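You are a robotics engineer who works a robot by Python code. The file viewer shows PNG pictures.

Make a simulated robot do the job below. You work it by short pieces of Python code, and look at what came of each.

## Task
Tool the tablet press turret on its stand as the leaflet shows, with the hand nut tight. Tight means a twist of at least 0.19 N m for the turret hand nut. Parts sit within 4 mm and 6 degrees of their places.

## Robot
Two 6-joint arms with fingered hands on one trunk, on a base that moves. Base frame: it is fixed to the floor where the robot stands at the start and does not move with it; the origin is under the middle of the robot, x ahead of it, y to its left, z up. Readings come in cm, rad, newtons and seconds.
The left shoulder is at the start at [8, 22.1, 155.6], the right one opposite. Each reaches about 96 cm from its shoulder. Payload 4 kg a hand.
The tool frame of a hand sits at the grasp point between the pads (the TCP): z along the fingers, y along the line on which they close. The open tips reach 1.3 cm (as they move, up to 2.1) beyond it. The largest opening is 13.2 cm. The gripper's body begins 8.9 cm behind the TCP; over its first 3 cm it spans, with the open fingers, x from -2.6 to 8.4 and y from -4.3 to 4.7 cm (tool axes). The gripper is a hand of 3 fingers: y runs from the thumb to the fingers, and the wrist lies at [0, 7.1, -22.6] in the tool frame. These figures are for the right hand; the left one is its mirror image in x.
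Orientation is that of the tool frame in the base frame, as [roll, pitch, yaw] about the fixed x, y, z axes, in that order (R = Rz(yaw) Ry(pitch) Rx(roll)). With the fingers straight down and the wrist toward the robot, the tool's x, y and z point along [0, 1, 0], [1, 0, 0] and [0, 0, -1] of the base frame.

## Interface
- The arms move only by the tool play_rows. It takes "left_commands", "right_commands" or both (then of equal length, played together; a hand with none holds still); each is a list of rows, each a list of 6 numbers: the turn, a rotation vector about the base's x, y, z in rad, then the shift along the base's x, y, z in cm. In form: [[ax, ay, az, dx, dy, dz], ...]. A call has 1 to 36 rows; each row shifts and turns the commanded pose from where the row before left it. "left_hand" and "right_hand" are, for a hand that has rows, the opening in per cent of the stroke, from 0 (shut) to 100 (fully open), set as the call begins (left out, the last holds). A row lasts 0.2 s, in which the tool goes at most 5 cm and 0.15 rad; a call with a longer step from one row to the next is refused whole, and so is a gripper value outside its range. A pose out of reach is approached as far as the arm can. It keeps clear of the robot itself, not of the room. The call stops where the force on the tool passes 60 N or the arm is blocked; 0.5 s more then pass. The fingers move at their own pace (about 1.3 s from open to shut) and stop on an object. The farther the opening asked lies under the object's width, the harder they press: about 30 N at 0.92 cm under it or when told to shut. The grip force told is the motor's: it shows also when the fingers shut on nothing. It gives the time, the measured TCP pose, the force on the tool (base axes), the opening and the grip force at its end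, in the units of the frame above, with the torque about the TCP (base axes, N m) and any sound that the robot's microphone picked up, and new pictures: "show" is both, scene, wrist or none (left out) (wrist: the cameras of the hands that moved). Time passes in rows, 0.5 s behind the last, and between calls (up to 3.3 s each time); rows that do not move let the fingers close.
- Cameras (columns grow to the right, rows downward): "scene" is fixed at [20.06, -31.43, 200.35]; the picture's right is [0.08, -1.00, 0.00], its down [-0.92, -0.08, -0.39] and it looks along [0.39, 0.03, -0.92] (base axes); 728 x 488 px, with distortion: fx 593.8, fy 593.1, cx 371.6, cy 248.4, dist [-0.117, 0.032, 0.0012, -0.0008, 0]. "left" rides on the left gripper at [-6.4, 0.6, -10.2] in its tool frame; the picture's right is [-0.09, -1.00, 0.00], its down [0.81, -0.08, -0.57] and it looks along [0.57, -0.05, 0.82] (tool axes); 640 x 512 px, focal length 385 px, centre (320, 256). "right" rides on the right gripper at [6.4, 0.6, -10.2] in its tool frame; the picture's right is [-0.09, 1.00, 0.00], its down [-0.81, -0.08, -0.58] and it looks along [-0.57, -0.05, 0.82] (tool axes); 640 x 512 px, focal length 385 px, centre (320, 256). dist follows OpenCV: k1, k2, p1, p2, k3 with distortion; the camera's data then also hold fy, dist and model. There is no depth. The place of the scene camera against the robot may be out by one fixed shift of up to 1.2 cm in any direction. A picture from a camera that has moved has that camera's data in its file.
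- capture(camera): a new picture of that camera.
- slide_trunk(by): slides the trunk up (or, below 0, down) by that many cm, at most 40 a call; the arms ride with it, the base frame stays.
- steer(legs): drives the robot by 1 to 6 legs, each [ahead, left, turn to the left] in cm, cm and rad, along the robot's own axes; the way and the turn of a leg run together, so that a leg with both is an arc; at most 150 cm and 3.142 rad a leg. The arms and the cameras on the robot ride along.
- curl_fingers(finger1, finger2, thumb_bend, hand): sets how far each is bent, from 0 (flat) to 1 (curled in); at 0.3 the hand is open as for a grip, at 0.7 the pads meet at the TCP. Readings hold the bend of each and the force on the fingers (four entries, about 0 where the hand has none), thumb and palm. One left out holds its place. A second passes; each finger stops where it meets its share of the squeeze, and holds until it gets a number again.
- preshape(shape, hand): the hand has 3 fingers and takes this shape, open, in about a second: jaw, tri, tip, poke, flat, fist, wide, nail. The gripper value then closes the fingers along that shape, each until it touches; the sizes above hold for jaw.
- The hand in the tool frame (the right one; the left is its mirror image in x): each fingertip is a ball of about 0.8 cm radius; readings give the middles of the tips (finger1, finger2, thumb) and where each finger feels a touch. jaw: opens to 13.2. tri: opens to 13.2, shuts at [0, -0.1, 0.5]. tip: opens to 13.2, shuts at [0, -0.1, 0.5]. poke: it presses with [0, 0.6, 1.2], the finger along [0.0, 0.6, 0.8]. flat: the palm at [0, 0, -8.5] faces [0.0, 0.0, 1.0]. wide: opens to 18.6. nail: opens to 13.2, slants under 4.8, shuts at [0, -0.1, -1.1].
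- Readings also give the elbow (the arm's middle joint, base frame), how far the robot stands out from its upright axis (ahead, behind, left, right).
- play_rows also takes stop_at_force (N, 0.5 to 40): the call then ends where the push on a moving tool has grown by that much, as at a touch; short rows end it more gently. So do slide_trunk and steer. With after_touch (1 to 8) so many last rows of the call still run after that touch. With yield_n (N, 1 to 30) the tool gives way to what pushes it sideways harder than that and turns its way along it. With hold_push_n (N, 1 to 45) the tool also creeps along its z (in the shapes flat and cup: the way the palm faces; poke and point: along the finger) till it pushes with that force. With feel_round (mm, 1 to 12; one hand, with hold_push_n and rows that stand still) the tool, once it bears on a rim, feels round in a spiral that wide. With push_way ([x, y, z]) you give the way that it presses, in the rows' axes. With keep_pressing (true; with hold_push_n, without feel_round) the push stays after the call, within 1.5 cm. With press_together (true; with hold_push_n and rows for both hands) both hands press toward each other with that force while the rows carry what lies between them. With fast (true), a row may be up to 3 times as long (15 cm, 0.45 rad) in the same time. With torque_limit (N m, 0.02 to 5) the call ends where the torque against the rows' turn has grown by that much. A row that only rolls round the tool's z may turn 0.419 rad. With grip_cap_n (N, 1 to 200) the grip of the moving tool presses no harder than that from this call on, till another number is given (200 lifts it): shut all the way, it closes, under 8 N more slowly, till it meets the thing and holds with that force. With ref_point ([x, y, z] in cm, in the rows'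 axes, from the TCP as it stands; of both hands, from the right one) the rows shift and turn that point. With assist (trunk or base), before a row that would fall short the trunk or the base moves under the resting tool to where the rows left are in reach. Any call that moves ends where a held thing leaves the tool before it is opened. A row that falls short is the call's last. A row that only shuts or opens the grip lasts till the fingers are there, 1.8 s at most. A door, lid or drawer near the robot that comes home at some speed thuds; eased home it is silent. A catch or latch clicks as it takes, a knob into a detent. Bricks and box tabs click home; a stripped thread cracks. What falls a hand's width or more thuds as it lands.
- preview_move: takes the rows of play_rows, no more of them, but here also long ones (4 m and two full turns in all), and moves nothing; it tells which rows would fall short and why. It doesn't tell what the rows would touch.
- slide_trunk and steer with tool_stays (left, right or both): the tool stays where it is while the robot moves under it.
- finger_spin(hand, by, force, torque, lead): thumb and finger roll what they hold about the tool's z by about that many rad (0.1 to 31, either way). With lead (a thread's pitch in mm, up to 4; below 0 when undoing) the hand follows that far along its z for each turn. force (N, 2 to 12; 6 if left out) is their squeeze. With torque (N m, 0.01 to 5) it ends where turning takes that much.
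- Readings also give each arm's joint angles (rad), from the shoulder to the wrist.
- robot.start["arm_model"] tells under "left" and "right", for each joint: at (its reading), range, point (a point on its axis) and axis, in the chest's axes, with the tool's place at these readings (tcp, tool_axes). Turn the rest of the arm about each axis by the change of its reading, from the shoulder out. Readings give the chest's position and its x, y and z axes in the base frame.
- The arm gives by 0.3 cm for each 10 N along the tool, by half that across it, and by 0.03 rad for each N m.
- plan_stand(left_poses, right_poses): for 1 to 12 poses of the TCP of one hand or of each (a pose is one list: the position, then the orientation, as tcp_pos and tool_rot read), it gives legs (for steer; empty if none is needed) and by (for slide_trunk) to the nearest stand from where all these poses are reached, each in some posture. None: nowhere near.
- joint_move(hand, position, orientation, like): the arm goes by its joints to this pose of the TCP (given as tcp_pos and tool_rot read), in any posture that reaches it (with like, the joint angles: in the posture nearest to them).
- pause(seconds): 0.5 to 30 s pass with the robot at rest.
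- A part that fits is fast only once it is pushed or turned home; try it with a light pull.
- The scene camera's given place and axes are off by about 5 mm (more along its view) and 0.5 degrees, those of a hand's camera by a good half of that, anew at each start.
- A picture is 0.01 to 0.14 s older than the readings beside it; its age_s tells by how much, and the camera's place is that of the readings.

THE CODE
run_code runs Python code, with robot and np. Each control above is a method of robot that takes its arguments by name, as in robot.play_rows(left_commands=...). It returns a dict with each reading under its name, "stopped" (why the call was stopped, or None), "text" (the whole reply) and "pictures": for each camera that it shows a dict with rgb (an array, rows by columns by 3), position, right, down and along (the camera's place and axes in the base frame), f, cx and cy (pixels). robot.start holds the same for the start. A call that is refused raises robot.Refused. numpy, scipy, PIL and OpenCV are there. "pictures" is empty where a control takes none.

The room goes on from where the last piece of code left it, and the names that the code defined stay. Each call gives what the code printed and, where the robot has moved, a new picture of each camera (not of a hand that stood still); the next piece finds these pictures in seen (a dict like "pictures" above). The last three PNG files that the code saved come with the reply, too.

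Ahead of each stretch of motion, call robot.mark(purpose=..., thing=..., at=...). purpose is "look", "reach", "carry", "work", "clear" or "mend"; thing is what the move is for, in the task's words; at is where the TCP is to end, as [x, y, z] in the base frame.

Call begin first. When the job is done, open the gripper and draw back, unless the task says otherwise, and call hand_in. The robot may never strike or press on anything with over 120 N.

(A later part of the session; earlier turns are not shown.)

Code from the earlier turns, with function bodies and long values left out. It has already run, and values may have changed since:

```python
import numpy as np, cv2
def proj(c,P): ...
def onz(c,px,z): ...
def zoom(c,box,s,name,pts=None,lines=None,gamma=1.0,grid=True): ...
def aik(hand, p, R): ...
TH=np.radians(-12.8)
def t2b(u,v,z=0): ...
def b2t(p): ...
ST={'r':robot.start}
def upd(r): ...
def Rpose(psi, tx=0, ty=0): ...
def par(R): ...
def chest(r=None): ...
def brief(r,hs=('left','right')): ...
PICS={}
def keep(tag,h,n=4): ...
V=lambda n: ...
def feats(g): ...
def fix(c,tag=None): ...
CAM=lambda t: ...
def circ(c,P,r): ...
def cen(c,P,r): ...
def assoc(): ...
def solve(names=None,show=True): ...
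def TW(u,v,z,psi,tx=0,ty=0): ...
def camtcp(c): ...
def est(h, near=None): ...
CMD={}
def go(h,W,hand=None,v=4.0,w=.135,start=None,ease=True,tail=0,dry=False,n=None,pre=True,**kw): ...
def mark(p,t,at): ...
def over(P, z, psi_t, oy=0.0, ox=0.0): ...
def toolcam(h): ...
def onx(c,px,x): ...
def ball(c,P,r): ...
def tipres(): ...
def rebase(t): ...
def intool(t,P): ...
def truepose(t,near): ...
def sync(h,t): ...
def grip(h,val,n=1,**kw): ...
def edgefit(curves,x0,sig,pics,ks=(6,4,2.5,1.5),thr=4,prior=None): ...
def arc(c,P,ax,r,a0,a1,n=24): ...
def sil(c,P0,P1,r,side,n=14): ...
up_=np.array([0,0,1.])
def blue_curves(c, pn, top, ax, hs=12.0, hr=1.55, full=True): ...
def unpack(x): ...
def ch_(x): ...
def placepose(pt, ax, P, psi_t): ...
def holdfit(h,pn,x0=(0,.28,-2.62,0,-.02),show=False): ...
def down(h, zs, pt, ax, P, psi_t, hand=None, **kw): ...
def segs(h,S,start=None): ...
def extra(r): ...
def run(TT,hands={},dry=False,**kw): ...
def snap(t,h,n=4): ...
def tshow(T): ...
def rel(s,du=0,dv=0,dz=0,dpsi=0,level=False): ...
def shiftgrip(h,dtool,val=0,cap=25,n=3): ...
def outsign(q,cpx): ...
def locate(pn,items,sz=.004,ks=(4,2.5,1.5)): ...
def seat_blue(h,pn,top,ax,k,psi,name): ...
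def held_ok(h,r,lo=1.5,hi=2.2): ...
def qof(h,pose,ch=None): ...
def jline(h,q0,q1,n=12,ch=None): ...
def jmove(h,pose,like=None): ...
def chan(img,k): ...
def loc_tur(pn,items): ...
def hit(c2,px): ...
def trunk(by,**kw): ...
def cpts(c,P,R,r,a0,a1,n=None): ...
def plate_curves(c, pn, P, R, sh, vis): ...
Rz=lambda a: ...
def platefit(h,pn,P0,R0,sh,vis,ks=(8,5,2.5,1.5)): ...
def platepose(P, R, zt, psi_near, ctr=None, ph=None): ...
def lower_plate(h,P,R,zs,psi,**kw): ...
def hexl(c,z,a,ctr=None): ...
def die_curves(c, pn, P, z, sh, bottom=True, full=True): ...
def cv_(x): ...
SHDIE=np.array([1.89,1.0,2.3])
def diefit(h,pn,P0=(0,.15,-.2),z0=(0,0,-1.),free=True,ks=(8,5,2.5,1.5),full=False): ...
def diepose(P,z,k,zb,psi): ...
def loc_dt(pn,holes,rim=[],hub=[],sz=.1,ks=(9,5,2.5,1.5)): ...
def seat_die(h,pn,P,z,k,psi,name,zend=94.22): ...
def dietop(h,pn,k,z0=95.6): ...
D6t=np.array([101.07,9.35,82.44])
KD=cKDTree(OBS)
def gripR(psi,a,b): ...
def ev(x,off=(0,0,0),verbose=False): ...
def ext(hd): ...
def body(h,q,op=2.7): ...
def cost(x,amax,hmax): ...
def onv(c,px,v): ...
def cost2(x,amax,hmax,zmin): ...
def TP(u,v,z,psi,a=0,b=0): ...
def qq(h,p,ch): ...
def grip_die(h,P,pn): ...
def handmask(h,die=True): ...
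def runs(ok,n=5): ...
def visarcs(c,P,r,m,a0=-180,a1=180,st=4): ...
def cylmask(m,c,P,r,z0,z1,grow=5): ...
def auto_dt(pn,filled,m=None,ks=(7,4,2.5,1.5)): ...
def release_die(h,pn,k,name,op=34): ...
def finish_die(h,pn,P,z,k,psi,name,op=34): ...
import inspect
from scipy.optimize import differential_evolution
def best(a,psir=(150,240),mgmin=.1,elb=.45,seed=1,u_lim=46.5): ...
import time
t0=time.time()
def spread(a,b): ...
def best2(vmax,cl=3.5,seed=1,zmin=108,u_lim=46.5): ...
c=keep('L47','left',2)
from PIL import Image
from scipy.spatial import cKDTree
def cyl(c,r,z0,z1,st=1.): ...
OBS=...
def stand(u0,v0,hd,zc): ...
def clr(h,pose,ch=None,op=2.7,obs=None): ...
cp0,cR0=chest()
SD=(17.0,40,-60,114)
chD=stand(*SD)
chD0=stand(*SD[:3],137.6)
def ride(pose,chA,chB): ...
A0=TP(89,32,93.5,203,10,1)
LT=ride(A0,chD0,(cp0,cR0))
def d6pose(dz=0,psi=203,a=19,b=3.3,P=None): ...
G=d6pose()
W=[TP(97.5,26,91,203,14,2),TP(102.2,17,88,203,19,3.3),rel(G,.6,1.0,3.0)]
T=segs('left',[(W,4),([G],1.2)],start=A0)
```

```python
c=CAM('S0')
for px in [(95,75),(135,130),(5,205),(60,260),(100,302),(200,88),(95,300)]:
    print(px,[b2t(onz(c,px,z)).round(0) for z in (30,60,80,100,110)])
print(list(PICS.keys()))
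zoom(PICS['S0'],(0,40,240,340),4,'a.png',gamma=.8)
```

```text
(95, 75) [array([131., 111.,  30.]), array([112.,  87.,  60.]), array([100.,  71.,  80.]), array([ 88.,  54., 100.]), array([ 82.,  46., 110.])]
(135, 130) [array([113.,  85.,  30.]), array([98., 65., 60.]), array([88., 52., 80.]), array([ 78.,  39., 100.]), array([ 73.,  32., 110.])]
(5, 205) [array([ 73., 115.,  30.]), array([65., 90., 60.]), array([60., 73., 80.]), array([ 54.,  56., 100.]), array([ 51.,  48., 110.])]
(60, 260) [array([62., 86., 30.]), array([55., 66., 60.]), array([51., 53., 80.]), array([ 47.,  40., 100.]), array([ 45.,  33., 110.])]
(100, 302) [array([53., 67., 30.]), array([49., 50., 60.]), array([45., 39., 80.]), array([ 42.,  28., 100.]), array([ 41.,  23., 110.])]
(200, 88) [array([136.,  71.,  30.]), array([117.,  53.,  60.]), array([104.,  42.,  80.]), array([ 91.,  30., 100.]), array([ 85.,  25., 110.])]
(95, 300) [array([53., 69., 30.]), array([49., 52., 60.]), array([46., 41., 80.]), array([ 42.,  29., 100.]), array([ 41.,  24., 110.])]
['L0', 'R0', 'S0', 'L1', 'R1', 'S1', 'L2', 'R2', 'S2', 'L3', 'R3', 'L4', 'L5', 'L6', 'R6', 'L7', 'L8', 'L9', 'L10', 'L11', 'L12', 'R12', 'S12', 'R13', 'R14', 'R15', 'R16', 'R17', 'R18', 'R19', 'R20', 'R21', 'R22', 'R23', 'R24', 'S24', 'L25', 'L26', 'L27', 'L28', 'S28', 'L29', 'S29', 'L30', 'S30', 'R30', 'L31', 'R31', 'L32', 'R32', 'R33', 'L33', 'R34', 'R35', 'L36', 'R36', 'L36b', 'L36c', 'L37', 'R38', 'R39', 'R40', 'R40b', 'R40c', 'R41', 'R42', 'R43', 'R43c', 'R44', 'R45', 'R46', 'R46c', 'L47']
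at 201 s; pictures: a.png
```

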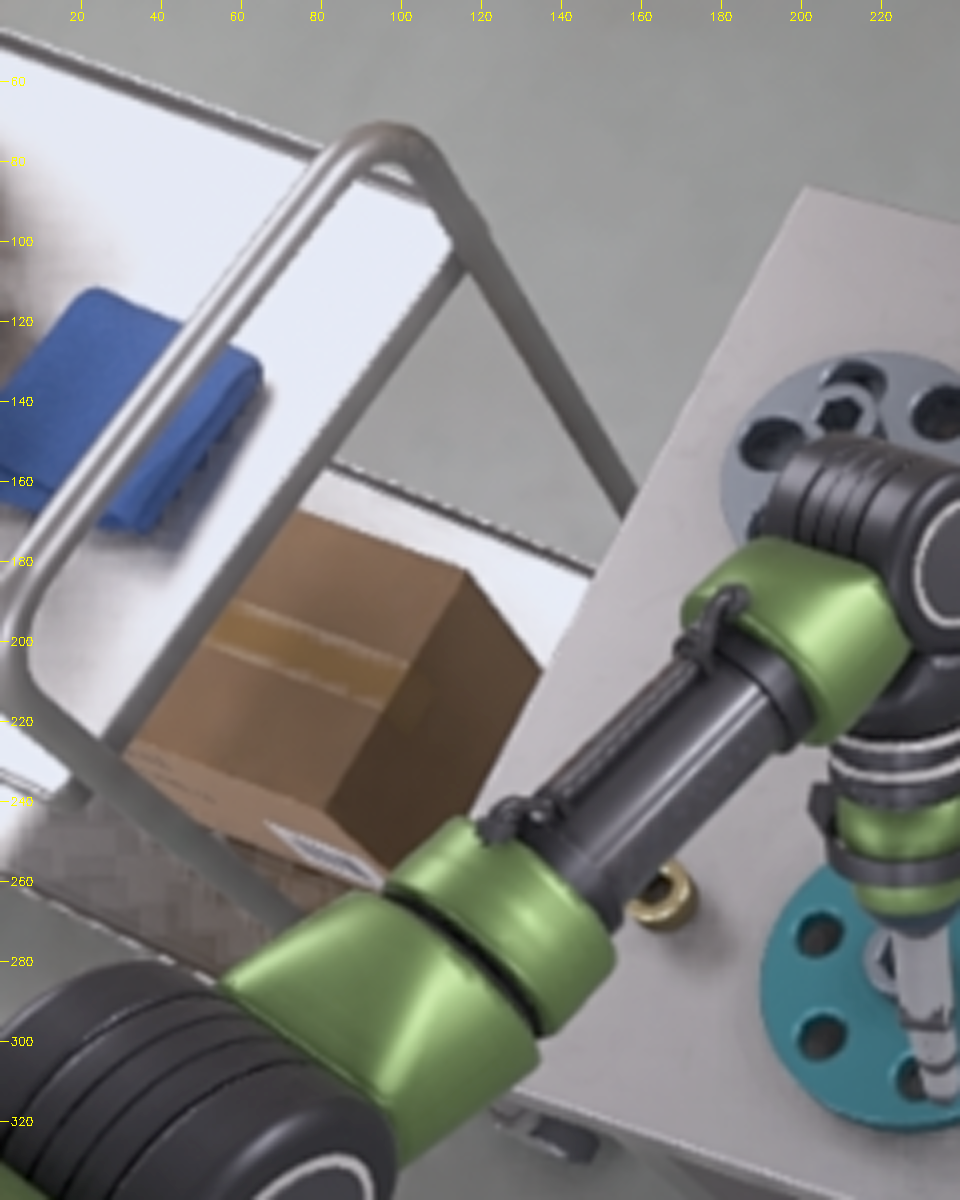

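```python
s=CMD['right']
RP=TW(47,-47,102,338)
TR=segs('right',[([rel(s,0,-.15,2.2)],1.5),([rel(s,-1.2,-3,4.6,2),TW(55,-32,102,328),RP],4.4)])
LT=TP(63,39.5,93.5,262,8,0)
TL=segs('left',[([LT],1.6)])
for t in TR[:8]: print(b2t(t[:3]).round(1),clr('right',t,op=2.05)[1:])
Ld=ride(LT,(cp0,cR0),chD0);print(b2t(Ld[:3]),clr('left',Ld,chD0))
Rd=ride(RP,(cp0,cR0),chD);print(b2t(Rd[:3]))
run({'right':TR,'left':TL},dry=True)
```

```text
[ 62.4 -16.5  96.4] (0.14, 6, {'leaf': (17.5, 'tip'), 'tur': (0.2, 'tip'), 'teal': (23.9, 'tip'), 'tab': (14.9, 'tip')})
[ 62.4 -16.5  97.1] (0.13, 6, {'leaf': (17.8, 'tip'), 'tur': (0.7, 'fing'), 'teal': (24.3, 'tip'), 'tab': (15.5, 'tip')})
[ 62.4 -16.6  98.1] (0.13, 6, {'leaf': (18.3, 'tip'), 'tur': (0.8, 'fing'), 'teal': (25.0, 'tip'), 'tab': (16.6, 'tip')})
[ 62.4 -16.7  98.6] (0.12, 6, {'leaf': (18.6, 'tip'), 'tur': (0.8, 'fing'), 'teal': (25.3, 'tip'), 'tab': (17.1, 'tip')})
[ 61.9 -17.9 100.1] (0.14, 6, {'leaf': (19.8, 'tip'), 'tur': (1.7, 'fing'), 'teal': (27.1, 'tip'), 'tab': (18.6, 'tip')})
[ 60.4 -21.3 101.3] (0.2, 6, {'leaf': (21.8, 'tip'), 'tur': (4.2, 'fing'), 'teal': (30.2, 'tip'), 'tab': (19.8, 'tip')})
[ 58.6 -24.9 101.7] (0.18, 5, {'leaf': (23.5, 'tip'), 'tur': (7.2, 'tip'), 'teal': (33.2, 'tip'), 'tab': (20.2, 'tip')})
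[ 56.8 -28.5 101.9] (0.12, 5, {'leaf': (25.2, 'tip'), 'tur': (9.8, 'tip'), 'teal': (36.1, 'tip'), 'tab': (20.4, 'tip')})
[89.652 28.196 93.615] (array([ 0.88,  0.39,  0.  ,  1.62,  0.65, -1.68,  2.36]), 0.33, 5, {'leaf': (5.5, 'fing'), 'tur': (35.8, 'fing'), 'teal': (22.7, 'upper'), 'tab': (11.8, 'tip')})
[ 6.688 -1.081 78.378]
right 13 rows; margin -0.33 joint 5 row 13/13, max dq 0.16, min elbow 2.11
left 7 rows; margin 0.33 joint 5 row 7/7, max dq 0.03, min elbow 1.62
PREVIEW right hand would fall short: row 10, 11, 12, 13 (row 10: joint 3, 5 at its end (1 is at the shoulder); short by 4.1 cm and 0.052 rad; the last pose is in reach with the trunk moved by 15.0 cm; with assist the robot looks for a place from which the rows are in reach)
at 201 s; pictures: scene
```

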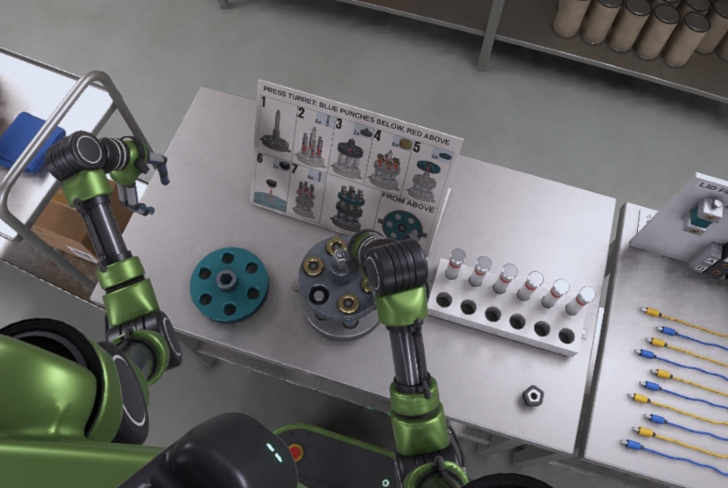

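```python
RP=TW(54,-47,92,326)
TR=segs('right',[([rel(s,0,-.15,2.0)],1.5),([rel(s,-.8,-3,3.4,1),TW(58,-31,98,322),RP],4.4)])
print([clr('right',t,op=2.05)[3]['tur'] for t in TR[:9]])
mark('clear','die 5',RP)
r=run({'right':TR,'left':TL})
snap('R48','right')
zoom(PICS['R48'],(160,20,480,276),3,'a.png',gamma=.6)
```

```text
[(0.2, 'tip'), (0.7, 'fing'), (0.8, 'fing'), (0.8, 'fing'), (2.0, 'fing'), (4.0, 'tip'), (6.1, 'tip'), (9.1, 'fing'), (12.3, 'fing')]
right 12 rows; margin 0.09 joint 5 row 12/12, max dq 0.15, min elbow 2.11
left 7 rows; margin 0.33 joint 5 row 7/7, max dq 0.03, min elbow 1.62
t 204.5 stopped None chest [12.25, -20.83, 137.65]
right [ 42.3  -57.6   92.08] par [-46.7    0.06  -0.15] F [-0.7, 0.0, -0.5] M [-0.03, 0.01, -0.01] open 4.12 grip 0.0 q [0.473, -0.166, 0.0, 2.286, 0.749, -1.908, 2.025]
left [70.16 24.51 93.3 ] par [-110.76   -7.56    3.02] F [0.1, -0.1, 0.0] M [0.01, 0.03, 0.01] open 5.32 grip 0.0 q [0.885, 0.4, 0.0, 1.616, 0.653, -1.679, 2.354]
   right cmd [ 42.25 -57.8   92.   313.2    0.     0.  ] est-cmd [ 0.07  0.25  0.15  0.07  0.13 -0.18]
   left cmd [ 70.19  24.56  93.5  249.2   -7.48   2.84] est-cmd [-0.07 -0.03 -0.07  0.05 -0.04  0.17]
at 204 s; pictures: scene, right, left, a.png
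```

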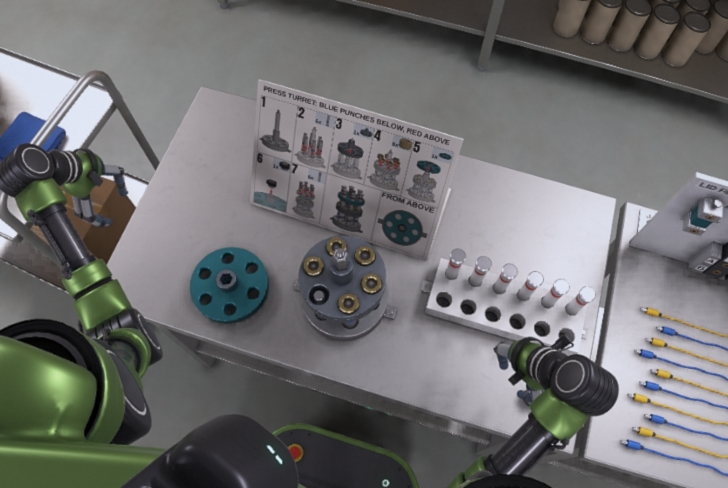

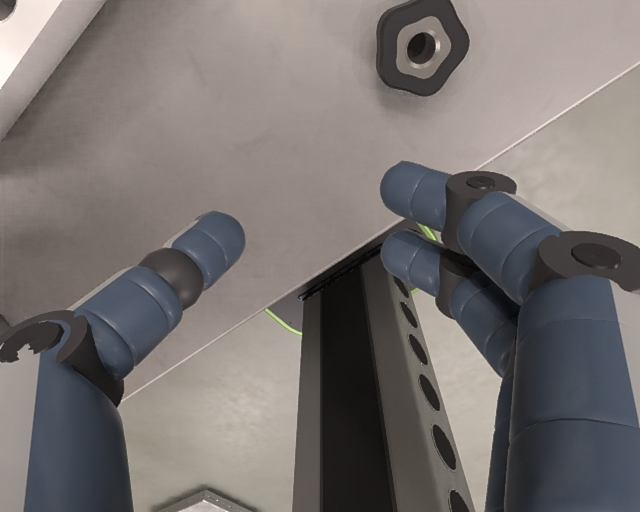

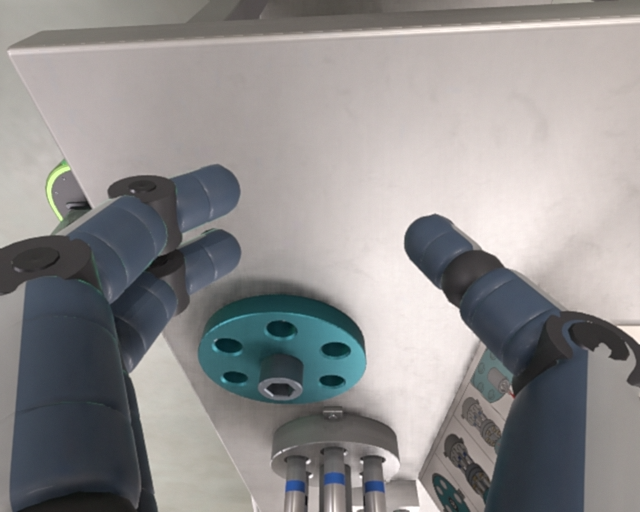

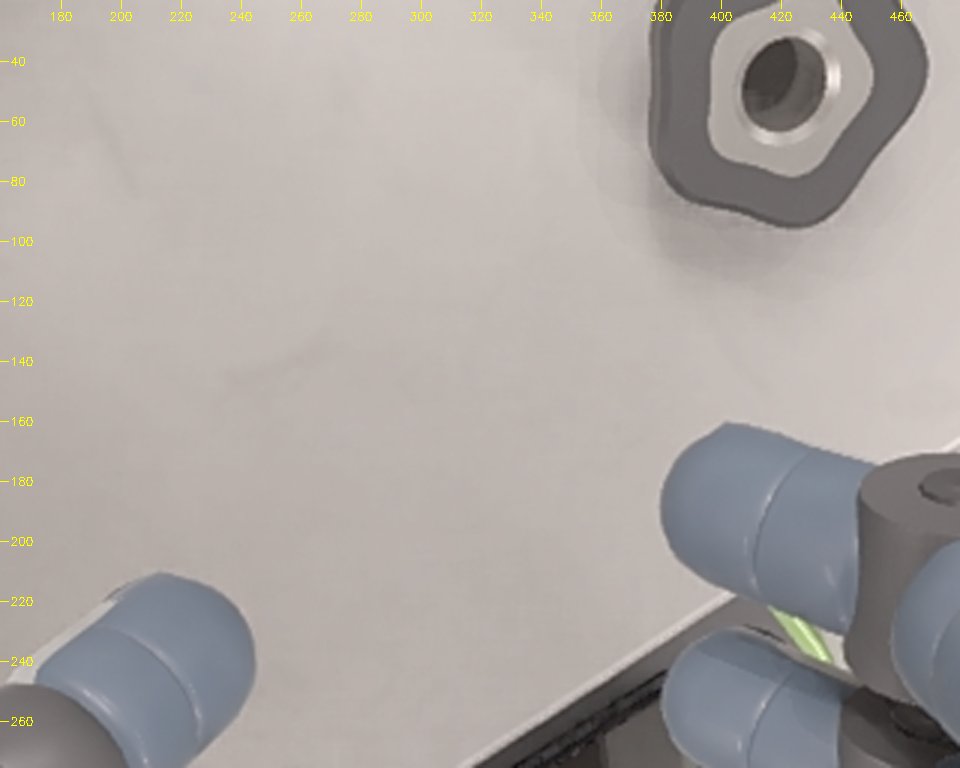

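```python
def basenow():
    r=ST['r'];cp,cR=chest();x=r['robot x, y, heading'];p=b2t([(x[0]+cp[0])/2,(x[1]+cp[1])/2,0]);hd=np.degrees((np.arctan2(cR[1,0],cR[0,0])+x[2])/2-TH);return p[0],p[1],hd
def leg(u1,v1,hd1,k=True):
    u,v,hd=basenow();th=np.radians(hd1-hd);d=(Rz(-np.radians(hd)-th/2)@np.array([u1-u,v1-v,0]))[:2]
    if k: d=d/np.sinc(th/2/np.pi)
    return [float(d[0]),float(d[1]),float(th)]
print(basenow());lg=leg(16.8,40,-60);print(lg)
snap('L48','left')
mark('reach','die 6',Ld)
r=upd(robot.steer(legs=[lg]));brief(r);extra(r)
for h in CMD: CMD[h]=est(h);print(h,b2t(CMD[h][:3]),CMD[h][3]+12.8)
print(basenow(),r['stands out'])
```

```text
(np.float64(16.538263147655712), np.float64(-17.726487301744047), np.float64(0.21708346392566047))
[-29.89874756839684, 52.56362963485805, -1.050986372393735]
t 207.7 stopped None chest [25.66, 35.21, 137.76]
left [93.74  7.04 93.41] par [-170.98   -1.19    8.05] F [0.1, 0.2, -0.2] M [0.01, 0.01, 0.02] open 5.32 grip 0.1 q [0.883, 0.398, 0.0, 1.618, 0.651, -1.679, 2.358]
right [ 8.35 -9.34 92.24] par [-107.03   -0.25   -0.02] F [-0.3, 0.2, -0.3] M [0.0, 0.01, -0.04] open 4.12 grip 0.0 q [0.476, -0.166, 0.0, 2.285, 0.749, -1.909, 2.025]
   ['cut short: leg 1']
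left [89.737 27.718 93.445] -158.1477324461782
right [10.219 -7.246 92.202] -94.18423920893723
(np.float64(16.948794599063067), np.float64(40.024617570175124), np.float64(-60.13024429633447)) [54.0, 29.0, 68.0, 41.0]
at 208 s; pictures: scene, right, left
```

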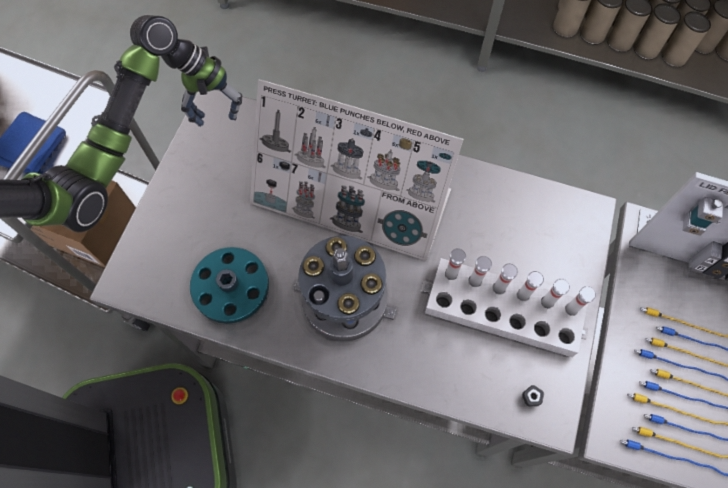

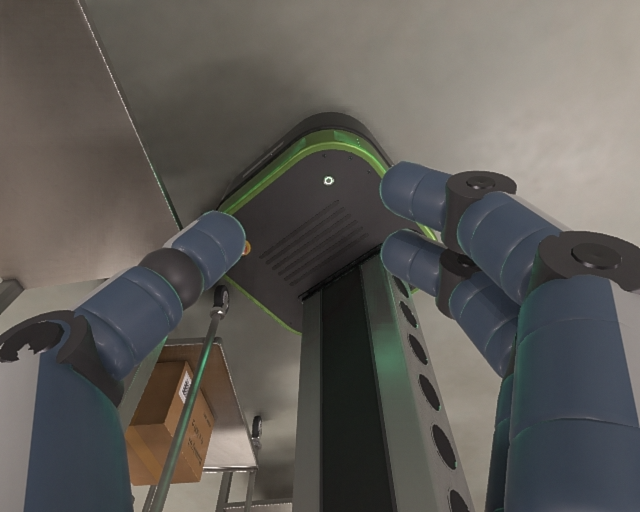

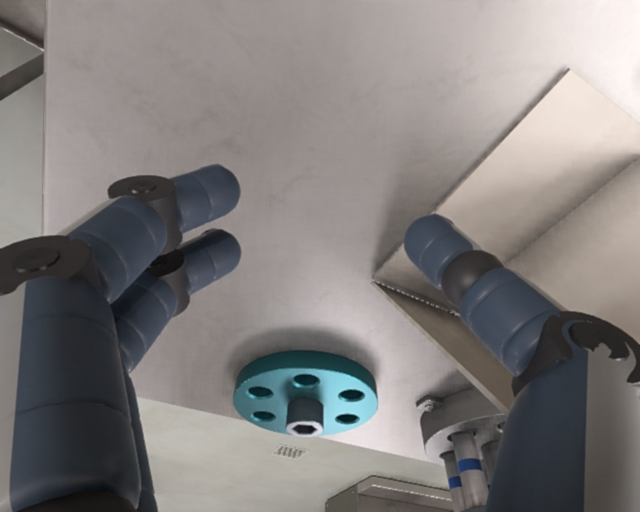

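```python
print(r['text'])
snap('L49','left');keep('S49','scene',4)
cp,cR=chest();chD=(cp-[0,0,cp[2]-114],cR)
CMD['left'][3]%=360
s=CMD['left'];print(s)
B0=TP(100.8,20.5,89.3,203,18,3)
T1=segs('left',[([TP(96,26,91.8,203,13,1.5),B0],4)])
for t in T1: print(b2t(t[:3]).round(1),clr('left',t))
for z in (130,122,114): print(z,clr('left',B0,(cp-[0,0,cp[2]-z],cR)))
```

```text
clock: 207.7
left_tcp_pos: [93.74, 7.04, 93.41]
left_tool_rot: [3.14, -0.142, -2.984]
left_wrist_force: [0.1, 0.2, -0.2]
left_wrist_torque: [0.01, 0.01, 0.02]
left_opening: 5.32
left_grip_force: 0.1
left_shape: jaw
left_bend: [0.54, 0.54, 0.54]
left_finger forces: [0.0, 0.0, 0.0, 0.0, 0.1, 0.0]
left_fingertips: [[-1.2, 3.43, 0.5], [1.15, 3.55, 0.51], [-0.01, -3.56, 0.42]]
left_joint angles: [0.883, 0.398, 0.0, 1.618, 0.651, -1.679, 2.358]
left_elbow: [65.3, 27.16, 104.57]
right_tcp_pos: [8.35, -9.34, 92.24]
right_tool_rot: [-3.14, -0.004, -1.868]
right_wrist_force: [-0.3, 0.2, -0.3]
right_wrist_torque: [0.0, 0.01, -0.04]
right_opening: 4.12
right_grip_force: 0.0
right_shape: jaw
right_bend: [0.57, 0.57, 0.58]
right_finger forces: [0.1, 0.1, 0.0, 0.0, 0.0, 0.0]
right_fingertips: [[1.16, 2.89, 0.55], [-1.21, 2.82, 0.5], [0.01, -3.02, 0.37]]
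right_joint angles: [0.476, -0.166, 0.0, 2.285, 0.749, -1.909, 2.025]
right_elbow: [6.62, 23.33, 100.13]
trunk travel left (down, up): [-63.0, 21.0]
robot x, y, heading: [25.13, 35.34, -1.272]
stands out: [54.0, 29.0, 68.0, 41.0]
chest position: [25.66, 35.21, 137.76]
chest axes: [[0.2927, -0.9562, -0.0002], [0.9562, 0.2927, -0.0031], [0.0031, 0.0007, 1.0]]
cut short: leg 1
[ 93.648   7.148  93.445 189.052  -1.161   8.015]
[89.7 27.7 93.4] (array([ 0.87,  0.4 ,  0.  ,  1.62,  0.64, -1.67,  2.36]), 0.34, 5, {'leaf': (5.1, 'fing'), 'tur': (35.5, 'fing'), 'teal': (22.6, 'upper'), 'tab': (11.7, 'tip')})
[91.7 27.5 93.1] (array([ 0.88,  0.45,  0.  ,  1.52,  0.66, -1.64,  2.35]), 0.36, 5, {'leaf': (6.2, 'fing'), 'tur': (36.7, 'fing'), 'teal': (23.4, 'upper'), 'tab': (11.2, 'tip')})
[95.3 26.4 92.1] (array([ 0.89,  0.56,  0.  ,  1.29,  0.7 , -1.57,  2.31]), 0.44, 5, {'leaf': (7.3, 'palm'), 'tur': (38.3, 'upper'), 'teal': (25.3, 'upper'), 'tab': (10.1, 'tip')})
[98.2 24.2 90.8] (array([ 0.87,  0.69,  0.  ,  1.03,  0.73, -1.48,  2.26]), 0.53, 5, {'leaf': (7.8, 'palm'), 'tur': (38.6, 'upper'), 'teal': (27.9, 'upper'), 'tab': (8.7, 'tip')})
[100.1  21.8  89.8] (array([ 0.85,  0.8 ,  0.  ,  0.78,  0.77, -1.38,  2.2 ]), 0.63, 5, {'leaf': (8.3, 'palm'), 'tur': (39.2, 'upper'), 'teal': (30.6, 'upper'), 'tab': (7.7, 'tip')})
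[100.8  20.5  89.3] (array([ 0.84,  0.88,  0.  ,  0.62,  0.79, -1.32,  2.16]), 0.59, 3, {'leaf': (8.7, 'palm'), 'tur': (39.2, 'tip'), 'teal': (32.5, 'upper'), 'tab': (7.1, 'tip')})
130 (array([ 0.84,  0.85,  0.  ,  0.89,  0.76, -1.5 ,  2.33]), 0.51, 5, {'leaf': (8.7, 'palm'), 'tur': (36.4, 'upper'), 'teal': (25.3, 'upper'), 'tab': (7.1, 'tip')})
122 (array([ 0.84,  0.9 ,  0.  ,  1.03,  0.76, -1.63,  2.46]), 0.37, 5, {'leaf': (8.7, 'palm'), 'tur': (34.7, 'upper'), 'teal': (20.6, 'upper'), 'tab': (7.1, 'tip')})
114 (array([ 0.84,  0.99,  0.  ,  1.1 ,  0.77, -1.74,  2.57]), 0.26, 5, {'leaf': (8.7, 'palm'), 'tur': (34.0, 'upper'), 'teal': (17.8, 'upper'), 'tab': (7.1, 'tip')})
at 208 s; pictures: none, as the robot has not moved
```

```python
mark('reach','die 6',B0)
r=run({'left':T1},{'left':40})
c=snap('L50','left');c=CAM('L50')
Dp=t2b(*D6t)
L=[proj(c,circ(Dp,up_,1.88)) if False else arc(c,Dp,up_,1.88,-180,180,40)]
L+=[proj(c,np.array([t2b(77.2,17,80.5),t2b(96.9,17,80.5),t2b(96.9,-25,80.5)])),proj(c,np.array([t2b(77.2,17,80.5),t2b(85,17,93.5),t2b(88,17,98.5)])),proj(c,np.array([t2b(95.7,8.9,80.5),t2b(92.8,8.9,90.5)]))]
zoom(PICS['L50'],(0,0,640,512),2,'a.png',gamma=.8,lines=L)
```

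```text
left 5 rows; margin 0.36 joint 5 row 1/5, max dq 0.26, min elbow 0.62
t 209.4 stopped None chest [25.31, 34.85, 137.65]
left [102.78  -2.31  89.17] par [-170.19   -6.02   17.4 ] F [0.0, -0.1, -0.3] M [0.01, -0.02, 0.01] open 5.32 grip 0.1 q [0.85, 0.881, 0.0, 0.618, 0.798, -1.33, 2.149]
   left cmd [102.84  -2.34  89.3  189.72  -6.04  17.21] est-cmd [-0.2  -0.   -0.07  0.    0.05  0.18]
at 209 s; pictures: scene, left, a.png
```

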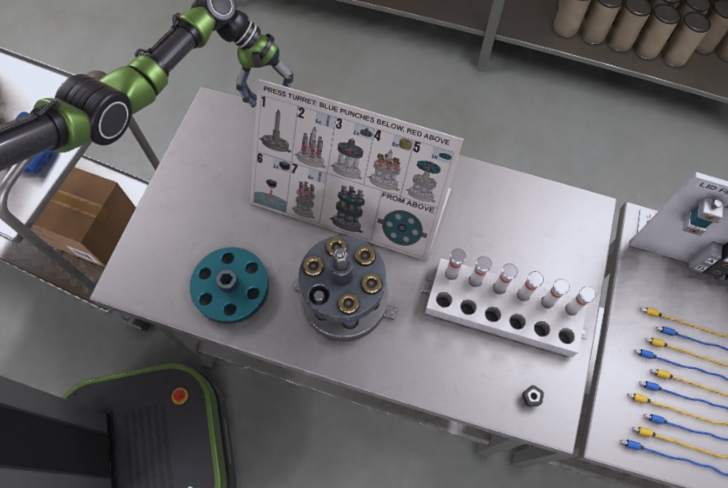

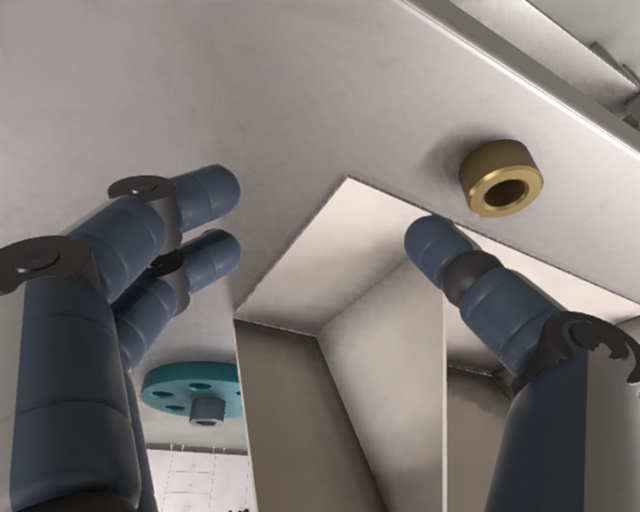

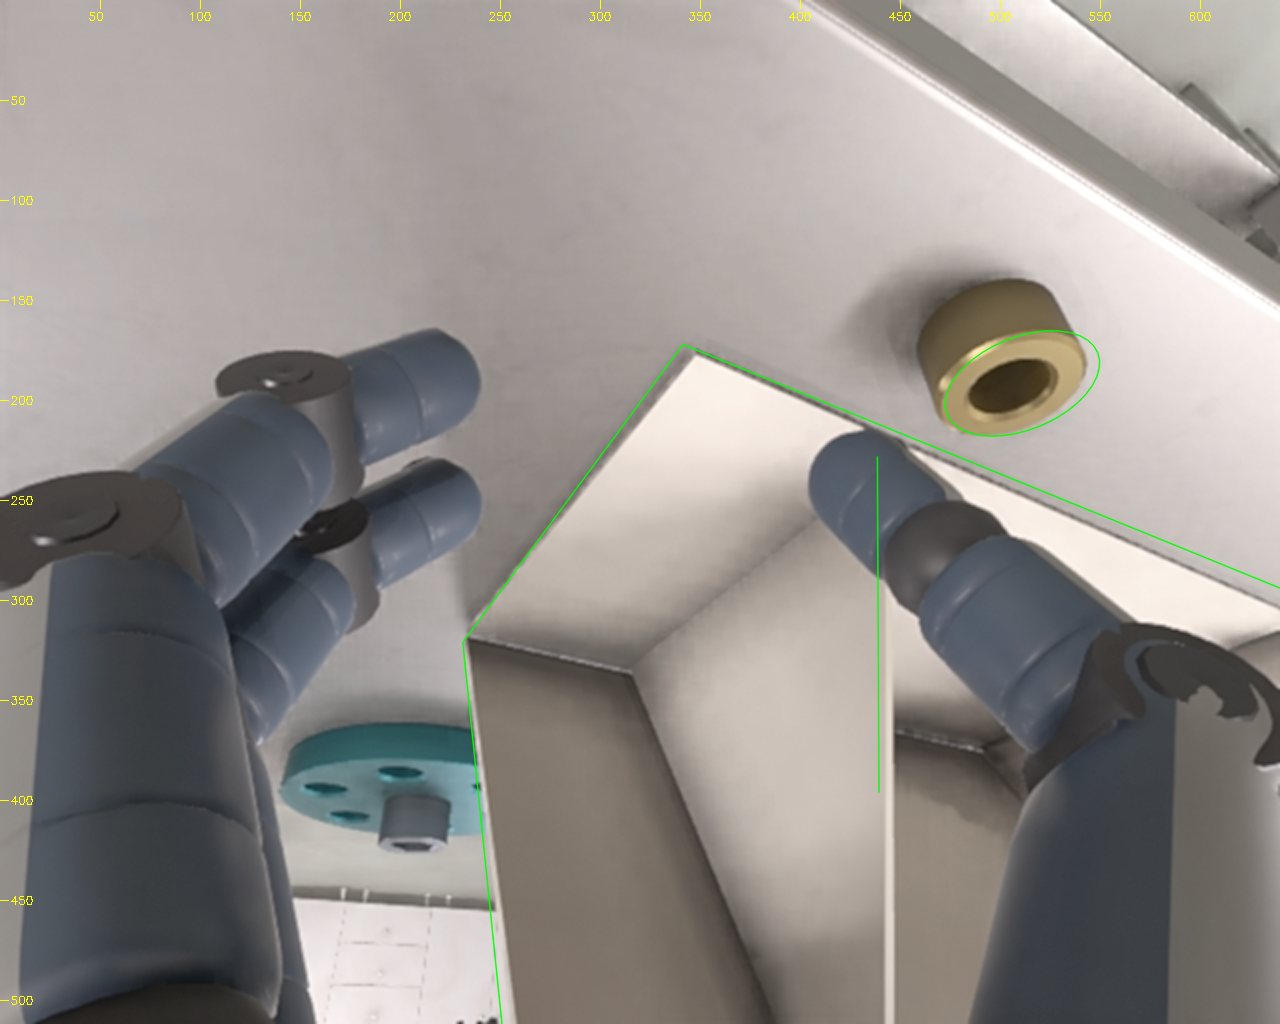

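```python
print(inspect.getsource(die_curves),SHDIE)
mark('reach','die 6',CMD['left'])
r=trunk(-23.5,tool_stays='left')
snap('L51','left')
def diefree(pn,P0,ks=(10,6,3,1.5),sz=.3):
    c=CAM(pn)
    cv=lambda x:die_curves(c,pn,P0+x,up_,SHDIE,full=True)
    x,sd,q=edgefit(cv,[0,0,0],[.4,.4,sz],PICS,ks=ks);print('die',b2t(P0+x),sd,q);return P0+x,[k[1] for k in cv(x)]
D50,L=diefree('L50',Dp)
D51,L=diefree('L51',D50)
zoom(PICS['L51'],(420,100,600,260),5,'a.png',gamma=.8,lines=L)
```

```text
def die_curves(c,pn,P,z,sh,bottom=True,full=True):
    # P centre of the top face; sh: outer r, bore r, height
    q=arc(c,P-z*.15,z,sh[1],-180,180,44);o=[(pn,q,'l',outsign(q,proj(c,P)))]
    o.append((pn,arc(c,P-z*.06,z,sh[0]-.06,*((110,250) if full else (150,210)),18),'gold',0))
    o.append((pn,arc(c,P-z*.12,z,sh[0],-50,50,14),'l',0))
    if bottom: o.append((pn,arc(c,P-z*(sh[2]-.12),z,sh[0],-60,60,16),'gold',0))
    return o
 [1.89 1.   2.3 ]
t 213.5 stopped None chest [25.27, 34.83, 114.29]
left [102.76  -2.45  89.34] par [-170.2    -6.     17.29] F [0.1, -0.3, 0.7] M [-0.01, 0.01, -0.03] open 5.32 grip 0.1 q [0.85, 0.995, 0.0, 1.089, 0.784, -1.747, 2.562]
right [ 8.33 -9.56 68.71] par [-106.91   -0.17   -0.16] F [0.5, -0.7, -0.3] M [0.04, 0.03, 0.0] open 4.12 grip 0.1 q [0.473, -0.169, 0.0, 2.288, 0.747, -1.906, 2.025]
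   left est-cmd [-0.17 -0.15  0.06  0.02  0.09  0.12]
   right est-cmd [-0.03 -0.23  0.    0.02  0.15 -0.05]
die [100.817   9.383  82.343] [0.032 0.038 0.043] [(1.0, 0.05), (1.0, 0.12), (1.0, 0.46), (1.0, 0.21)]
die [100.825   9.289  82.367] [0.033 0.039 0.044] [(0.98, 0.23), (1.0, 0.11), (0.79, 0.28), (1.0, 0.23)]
at 213 s; pictures: scene, right, a.png
```

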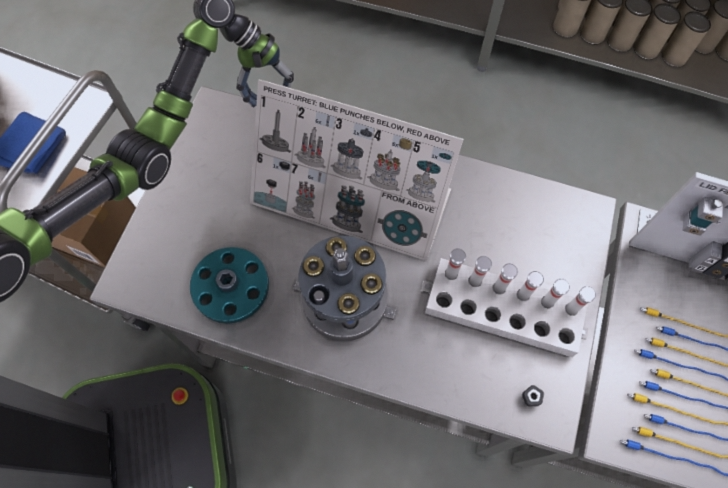

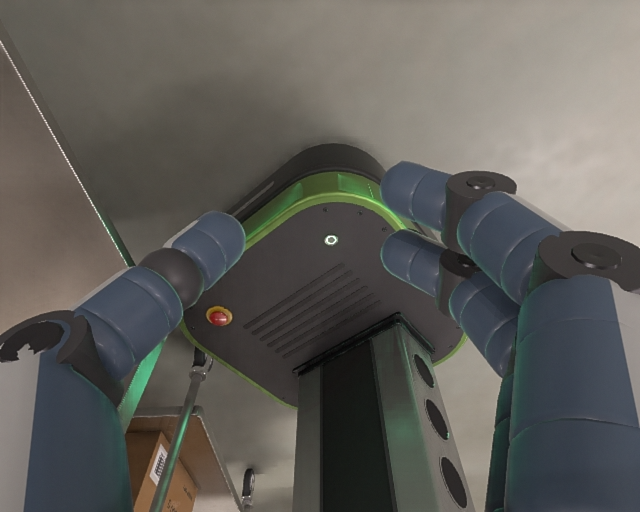

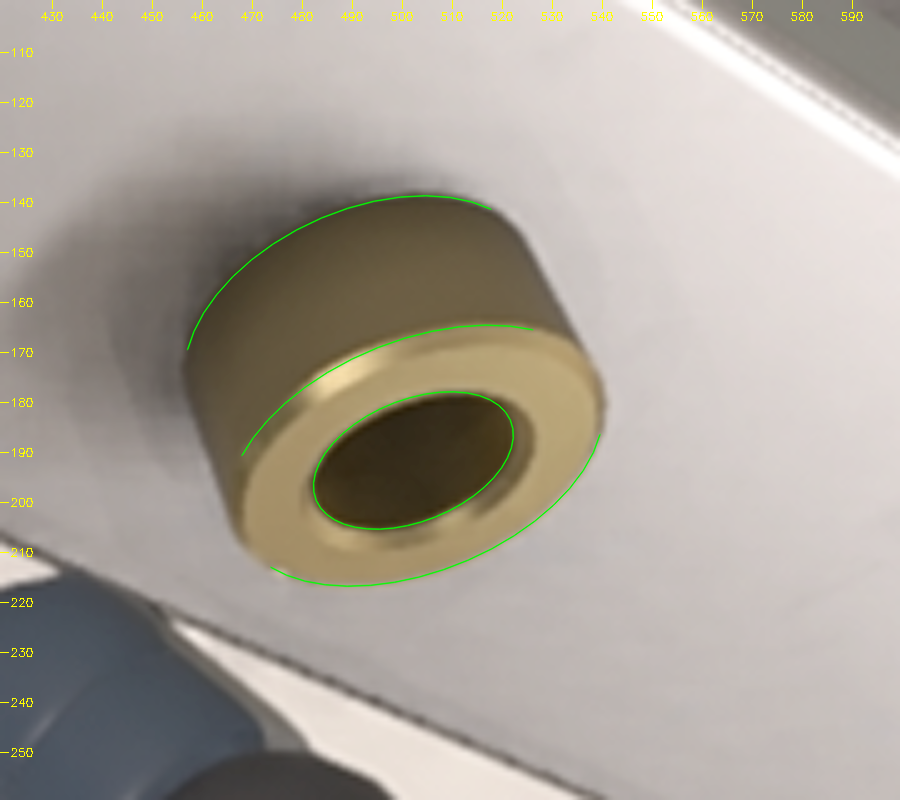

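```python
D6t=b2t((D50+D51)/2);keep('S51','scene',4)
cp,cR=chest()
for psi,a,b in ((203,19,3.3),(197,19,3.3),(192,19,3.3),(197,19,5),(197,17,3.3),(192,17,3)):
    G=d6pose(.2,psi,a,b);print(psi,a,b,clr('left',G),spread(a,b)[1])
q=np.array(ST['r']['left_joint angles']);P,rr,nm=body('left',q);P=cp+P@cR.T;c=CAM('S0');L=[]
for p,r_,n in zip(P,rr,nm):
    if n in('fore','wrist','flange','palm','upper'):
        d=p-c['position'];d/=np.linalg.norm(d);e1=np.cross(d,[1,0,0]);e1/=np.linalg.norm(e1);e2=np.cross(d,e1)
        L.append(proj(c,np.array([p+r_*(np.cos(t)*e1+np.sin(t)*e2) for t in np.linspace(0,2*np.pi,24)])))
zoom(PICS['S51'],(60,0,330,240),4,'a.png',gamma=.8,lines=L[::3])
```

```text
203 19 3.3 (array([ 0.69,  1.06,  0.  ,  0.73,  0.74, -1.44,  2.48]), 0.52, 6, {'leaf': (1.2, 'tip'), 'tur': (28.8, 'upper'), 'teal': (15.9, 'upper'), 'tab': (0.0, 'tip')}) [-0.21 -0.99 -0.21]
197 19 3.3 (array([ 0.69,  1.13,  0.  ,  0.59,  0.77, -1.46,  2.35]), 0.55, 5, {'leaf': (1.5, 'tip'), 'tur': (29.2, 'upper'), 'teal': (18.0, 'upper'), 'tab': (0.0, 'tip')}) [-0.21 -0.99 -0.21]
192 19 3.3 (array([ 0.69,  1.22,  0.  ,  0.41,  0.79, -1.45,  2.23]), 0.37, 3, {'leaf': (1.7, 'tip'), 'tur': (29.9, 'upper'), 'teal': (20.9, 'upper'), 'tab': (0.0, 'tip')}) [-0.21 -0.99 -0.21]
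197 19 5 (array([ 0.7 ,  1.1 ,  0.  ,  0.64,  0.8 , -1.46,  2.35]), 0.55, 5, {'leaf': (1.4, 'tip'), 'tur': (29.3, 'upper'), 'teal': (17.4, 'upper'), 'tab': (-0.1, 'tip')}) [-0.28 -1.06 -0.14]
197 17 3.3 (array([ 0.68,  1.09,  0.  ,  0.68,  0.75, -1.47,  2.37]), 0.54, 5, {'leaf': (1.5, 'tip'), 'tur': (28.7, 'upper'), 'teal': (16.7, 'upper'), 'tab': (0.1, 'tip')}) [-0.26 -0.96 -0.22]
192 17 3 (array([ 0.68,  1.16,  0.  ,  0.54,  0.77, -1.48,  2.26]), 0.5, 3, {'leaf': (1.6, 'tip'), 'tur': (29.1, 'upper'), 'teal': (18.8, 'upper'), 'tab': (0.1, 'tip')}) [-0.25 -0.95 -0.23]
at 213 s; pictures: a.png
```

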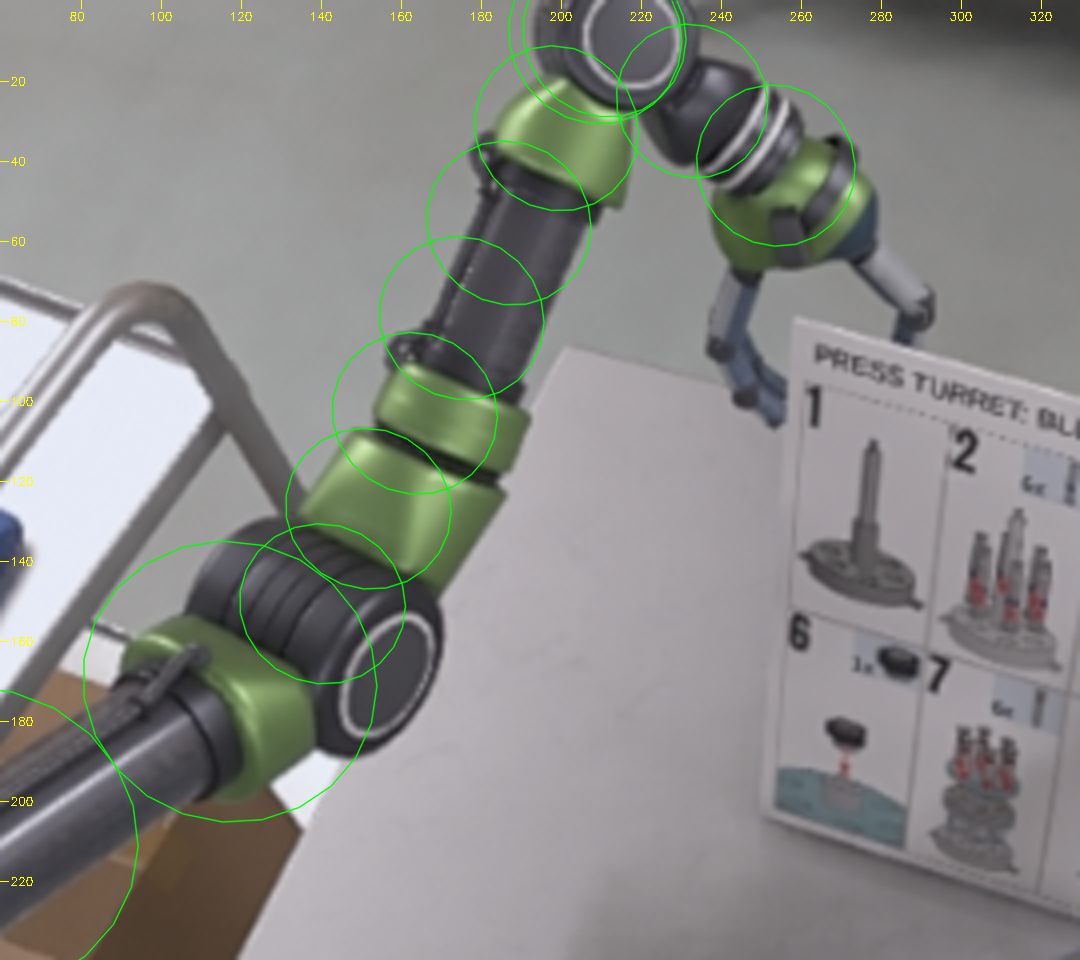

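```python
def forecl(pose):
    q=qof('left',pose);P,r,nm=body('left',q);P=np.array([b2t(cp+cR@p) for p in P]);d=KD.query(P)[0]-r
    return {n:round(float(min(x for x,m in zip(d,nm) if m==n)),1) for n in('fore','wrist','palm','fing','tip')}
for psi,a,b in ((203,19,3.3),(197,19,3.3),(197,19,4.5),(194,18,3.3)): print(psi,a,b,forecl(d6pose(.2,psi,a,b)))
G=d6pose(.2,197,19,3.5);G1=rel(G,0,0,.45)
T=segs('left',[([rel(G,.9,3.6,5.0,1.5),rel(G,.45,.4,2.9)],3.2),([G1],1.1)])
for t in T: print(b2t(t[:3]).round(1),forecl(t),clr('left',t)[0])
run({'left':T},dry=True)
```

```text
203 19 3.3 {'fore': 3.1, 'wrist': 6.2, 'palm': 6.7, 'fing': 2.3, 'tip': 1.2}
197 19 3.3 {'fore': 3.0, 'wrist': 7.3, 'palm': 6.8, 'fing': 2.6, 'tip': 1.5}
197 19 4.5 {'fore': 3.4, 'wrist': 7.3, 'palm': 6.8, 'fing': 2.5, 'tip': 1.4}
194 18 3.3 {'fore': 2.7, 'wrist': 7.4, 'palm': 6.7, 'fing': 2.7, 'tip': 1.6}
[100.7  20.4  89.3] {'fore': 11.3, 'wrist': 12.1, 'palm': 8.7, 'fing': 10.7, 'tip': 9.0} [ 0.84  1.    0.    1.08  0.78 -1.74  2.56]
[101.1  18.9  89.1] {'fore': 10.1, 'wrist': 11.3, 'palm': 8.5, 'fing': 10.3, 'tip': 8.8} [ 0.82  1.02  0.    1.02  0.77 -1.71  2.54]
[101.6  15.8  88.3] {'fore': 7.7, 'wrist': 9.9, 'palm': 8.8, 'fing': 9.1, 'tip': 7.3} [ 0.78  1.08  0.    0.88  0.77 -1.65  2.49]
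[101.9  12.9  87.2] {'fore': 5.4, 'wrist': 8.9, 'palm': 9.7, 'fing': 7.4, 'tip': 5.9} [ 0.74  1.14  0.    0.73  0.77 -1.58  2.44]
[101.7  10.7  85.9] {'fore': 3.7, 'wrist': 8.0, 'palm': 8.7, 'fing': 6.1, 'tip': 4.7} [ 0.71  1.16  0.    0.64  0.77 -1.52  2.4 ]
[101.4   9.8  85.2] {'fore': 3.0, 'wrist': 7.6, 'palm': 8.0, 'fing': 5.3, 'tip': 3.9} [ 0.7   1.16  0.    0.61  0.77 -1.5   2.38]
[101.3   9.7  84.7] {'fore': 3.0, 'wrist': 7.5, 'palm': 7.8, 'fing': 4.9, 'tip': 3.5} [ 0.7   1.15  0.    0.61  0.77 -1.49  2.38]
[101.2   9.6  83.8] {'fore': 3.0, 'wrist': 7.3, 'palm': 7.4, 'fing': 4.0, 'tip': 2.6} [ 0.69  1.14  0.    0.61  0.77 -1.48  2.37]
[101.    9.4  83.1] {'fore': 3.0, 'wrist': 7.2, 'palm': 7.1, 'fing': 3.3, 'tip': 2.0} [ 0.69  1.13  0.    0.61  0.77 -1.47  2.37]
[101.    9.4  82.7] {'fore': 3.0, 'wrist': 7.2, 'palm': 6.9, 'fing': 3.0, 'tip': 1.7} [ 0.69  1.13  0.    0.61  0.77 -1.47  2.36]
left 9 rows; margin 0.29 joint 5 row 1/9, max dq 0.15, min elbow 0.61
PREVIEW every row is in reach
at 213 s; pictures: scene
```

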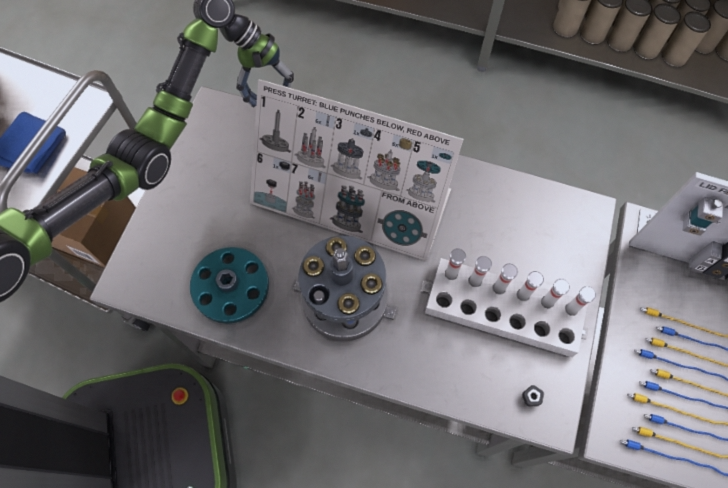

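```python
G=d6pose(.2,200,19,3.8);G1=rel(G,0,0,.45);print(forecl(G))
T=segs('left',[([rel(G,.9,3.6,5.0,1.),rel(G,.45,.4,2.9)],3.0),([G1],1.1)])
mark('reach','die 6',G)
r=run({'left':T})
snap('L52','left');keep('S52','scene',2)
Rt=PICS['L52']['tcp'][1];zt=Rt.T@up_;P0=Rt.T@(t2b(*D6t)-PICS['L52']['tcp'][0]);print(P0,zt)
P6,z6,L=diefit('left','L52',P0,zt,free=False)
zoom(PICS['L52'],(160,80,480,336),3,'a.png',gamma=.7,lines=L)
```

```text
{'fore': 3.2, 'wrist': 6.7, 'palm': 6.7, 'fing': 2.4, 'tip': 1.4}
left 10 rows; margin 0.29 joint 5 row 1/10, max dq 0.10, min elbow 0.69
t 216.5 stopped None chest [25.26, 34.79, 114.29]
left [100.5  -13.09  82.73] par [-173.55   -6.05   18.36] F [-0.5, -0.1, -0.9] M [-0.02, 0.0, 0.0] open 5.32 grip 0.1 q [0.7, 1.073, 0.0, 0.721, 0.766, -1.473, 2.431]
   left cmd [100.53 -13.22  82.71 186.56  -6.01  18.4 ] est-cmd [-0.11  0.1  -0.03 -0.13 -0.06 -0.07]
[-0.06  -0.092  0.335] [ 0.324 -0.068 -0.944]
left die in tool [-0.144  0.038  0.165] axis [ 0.324 -0.068 -0.944] sd [0.011 0.005 0.021 0.001 0.001] [(0.98, 0.22), (1.0, 0.03), (0.93, 0.3), (1.0, 0.26)]
at 216 s; pictures: scene, left, a.png
```

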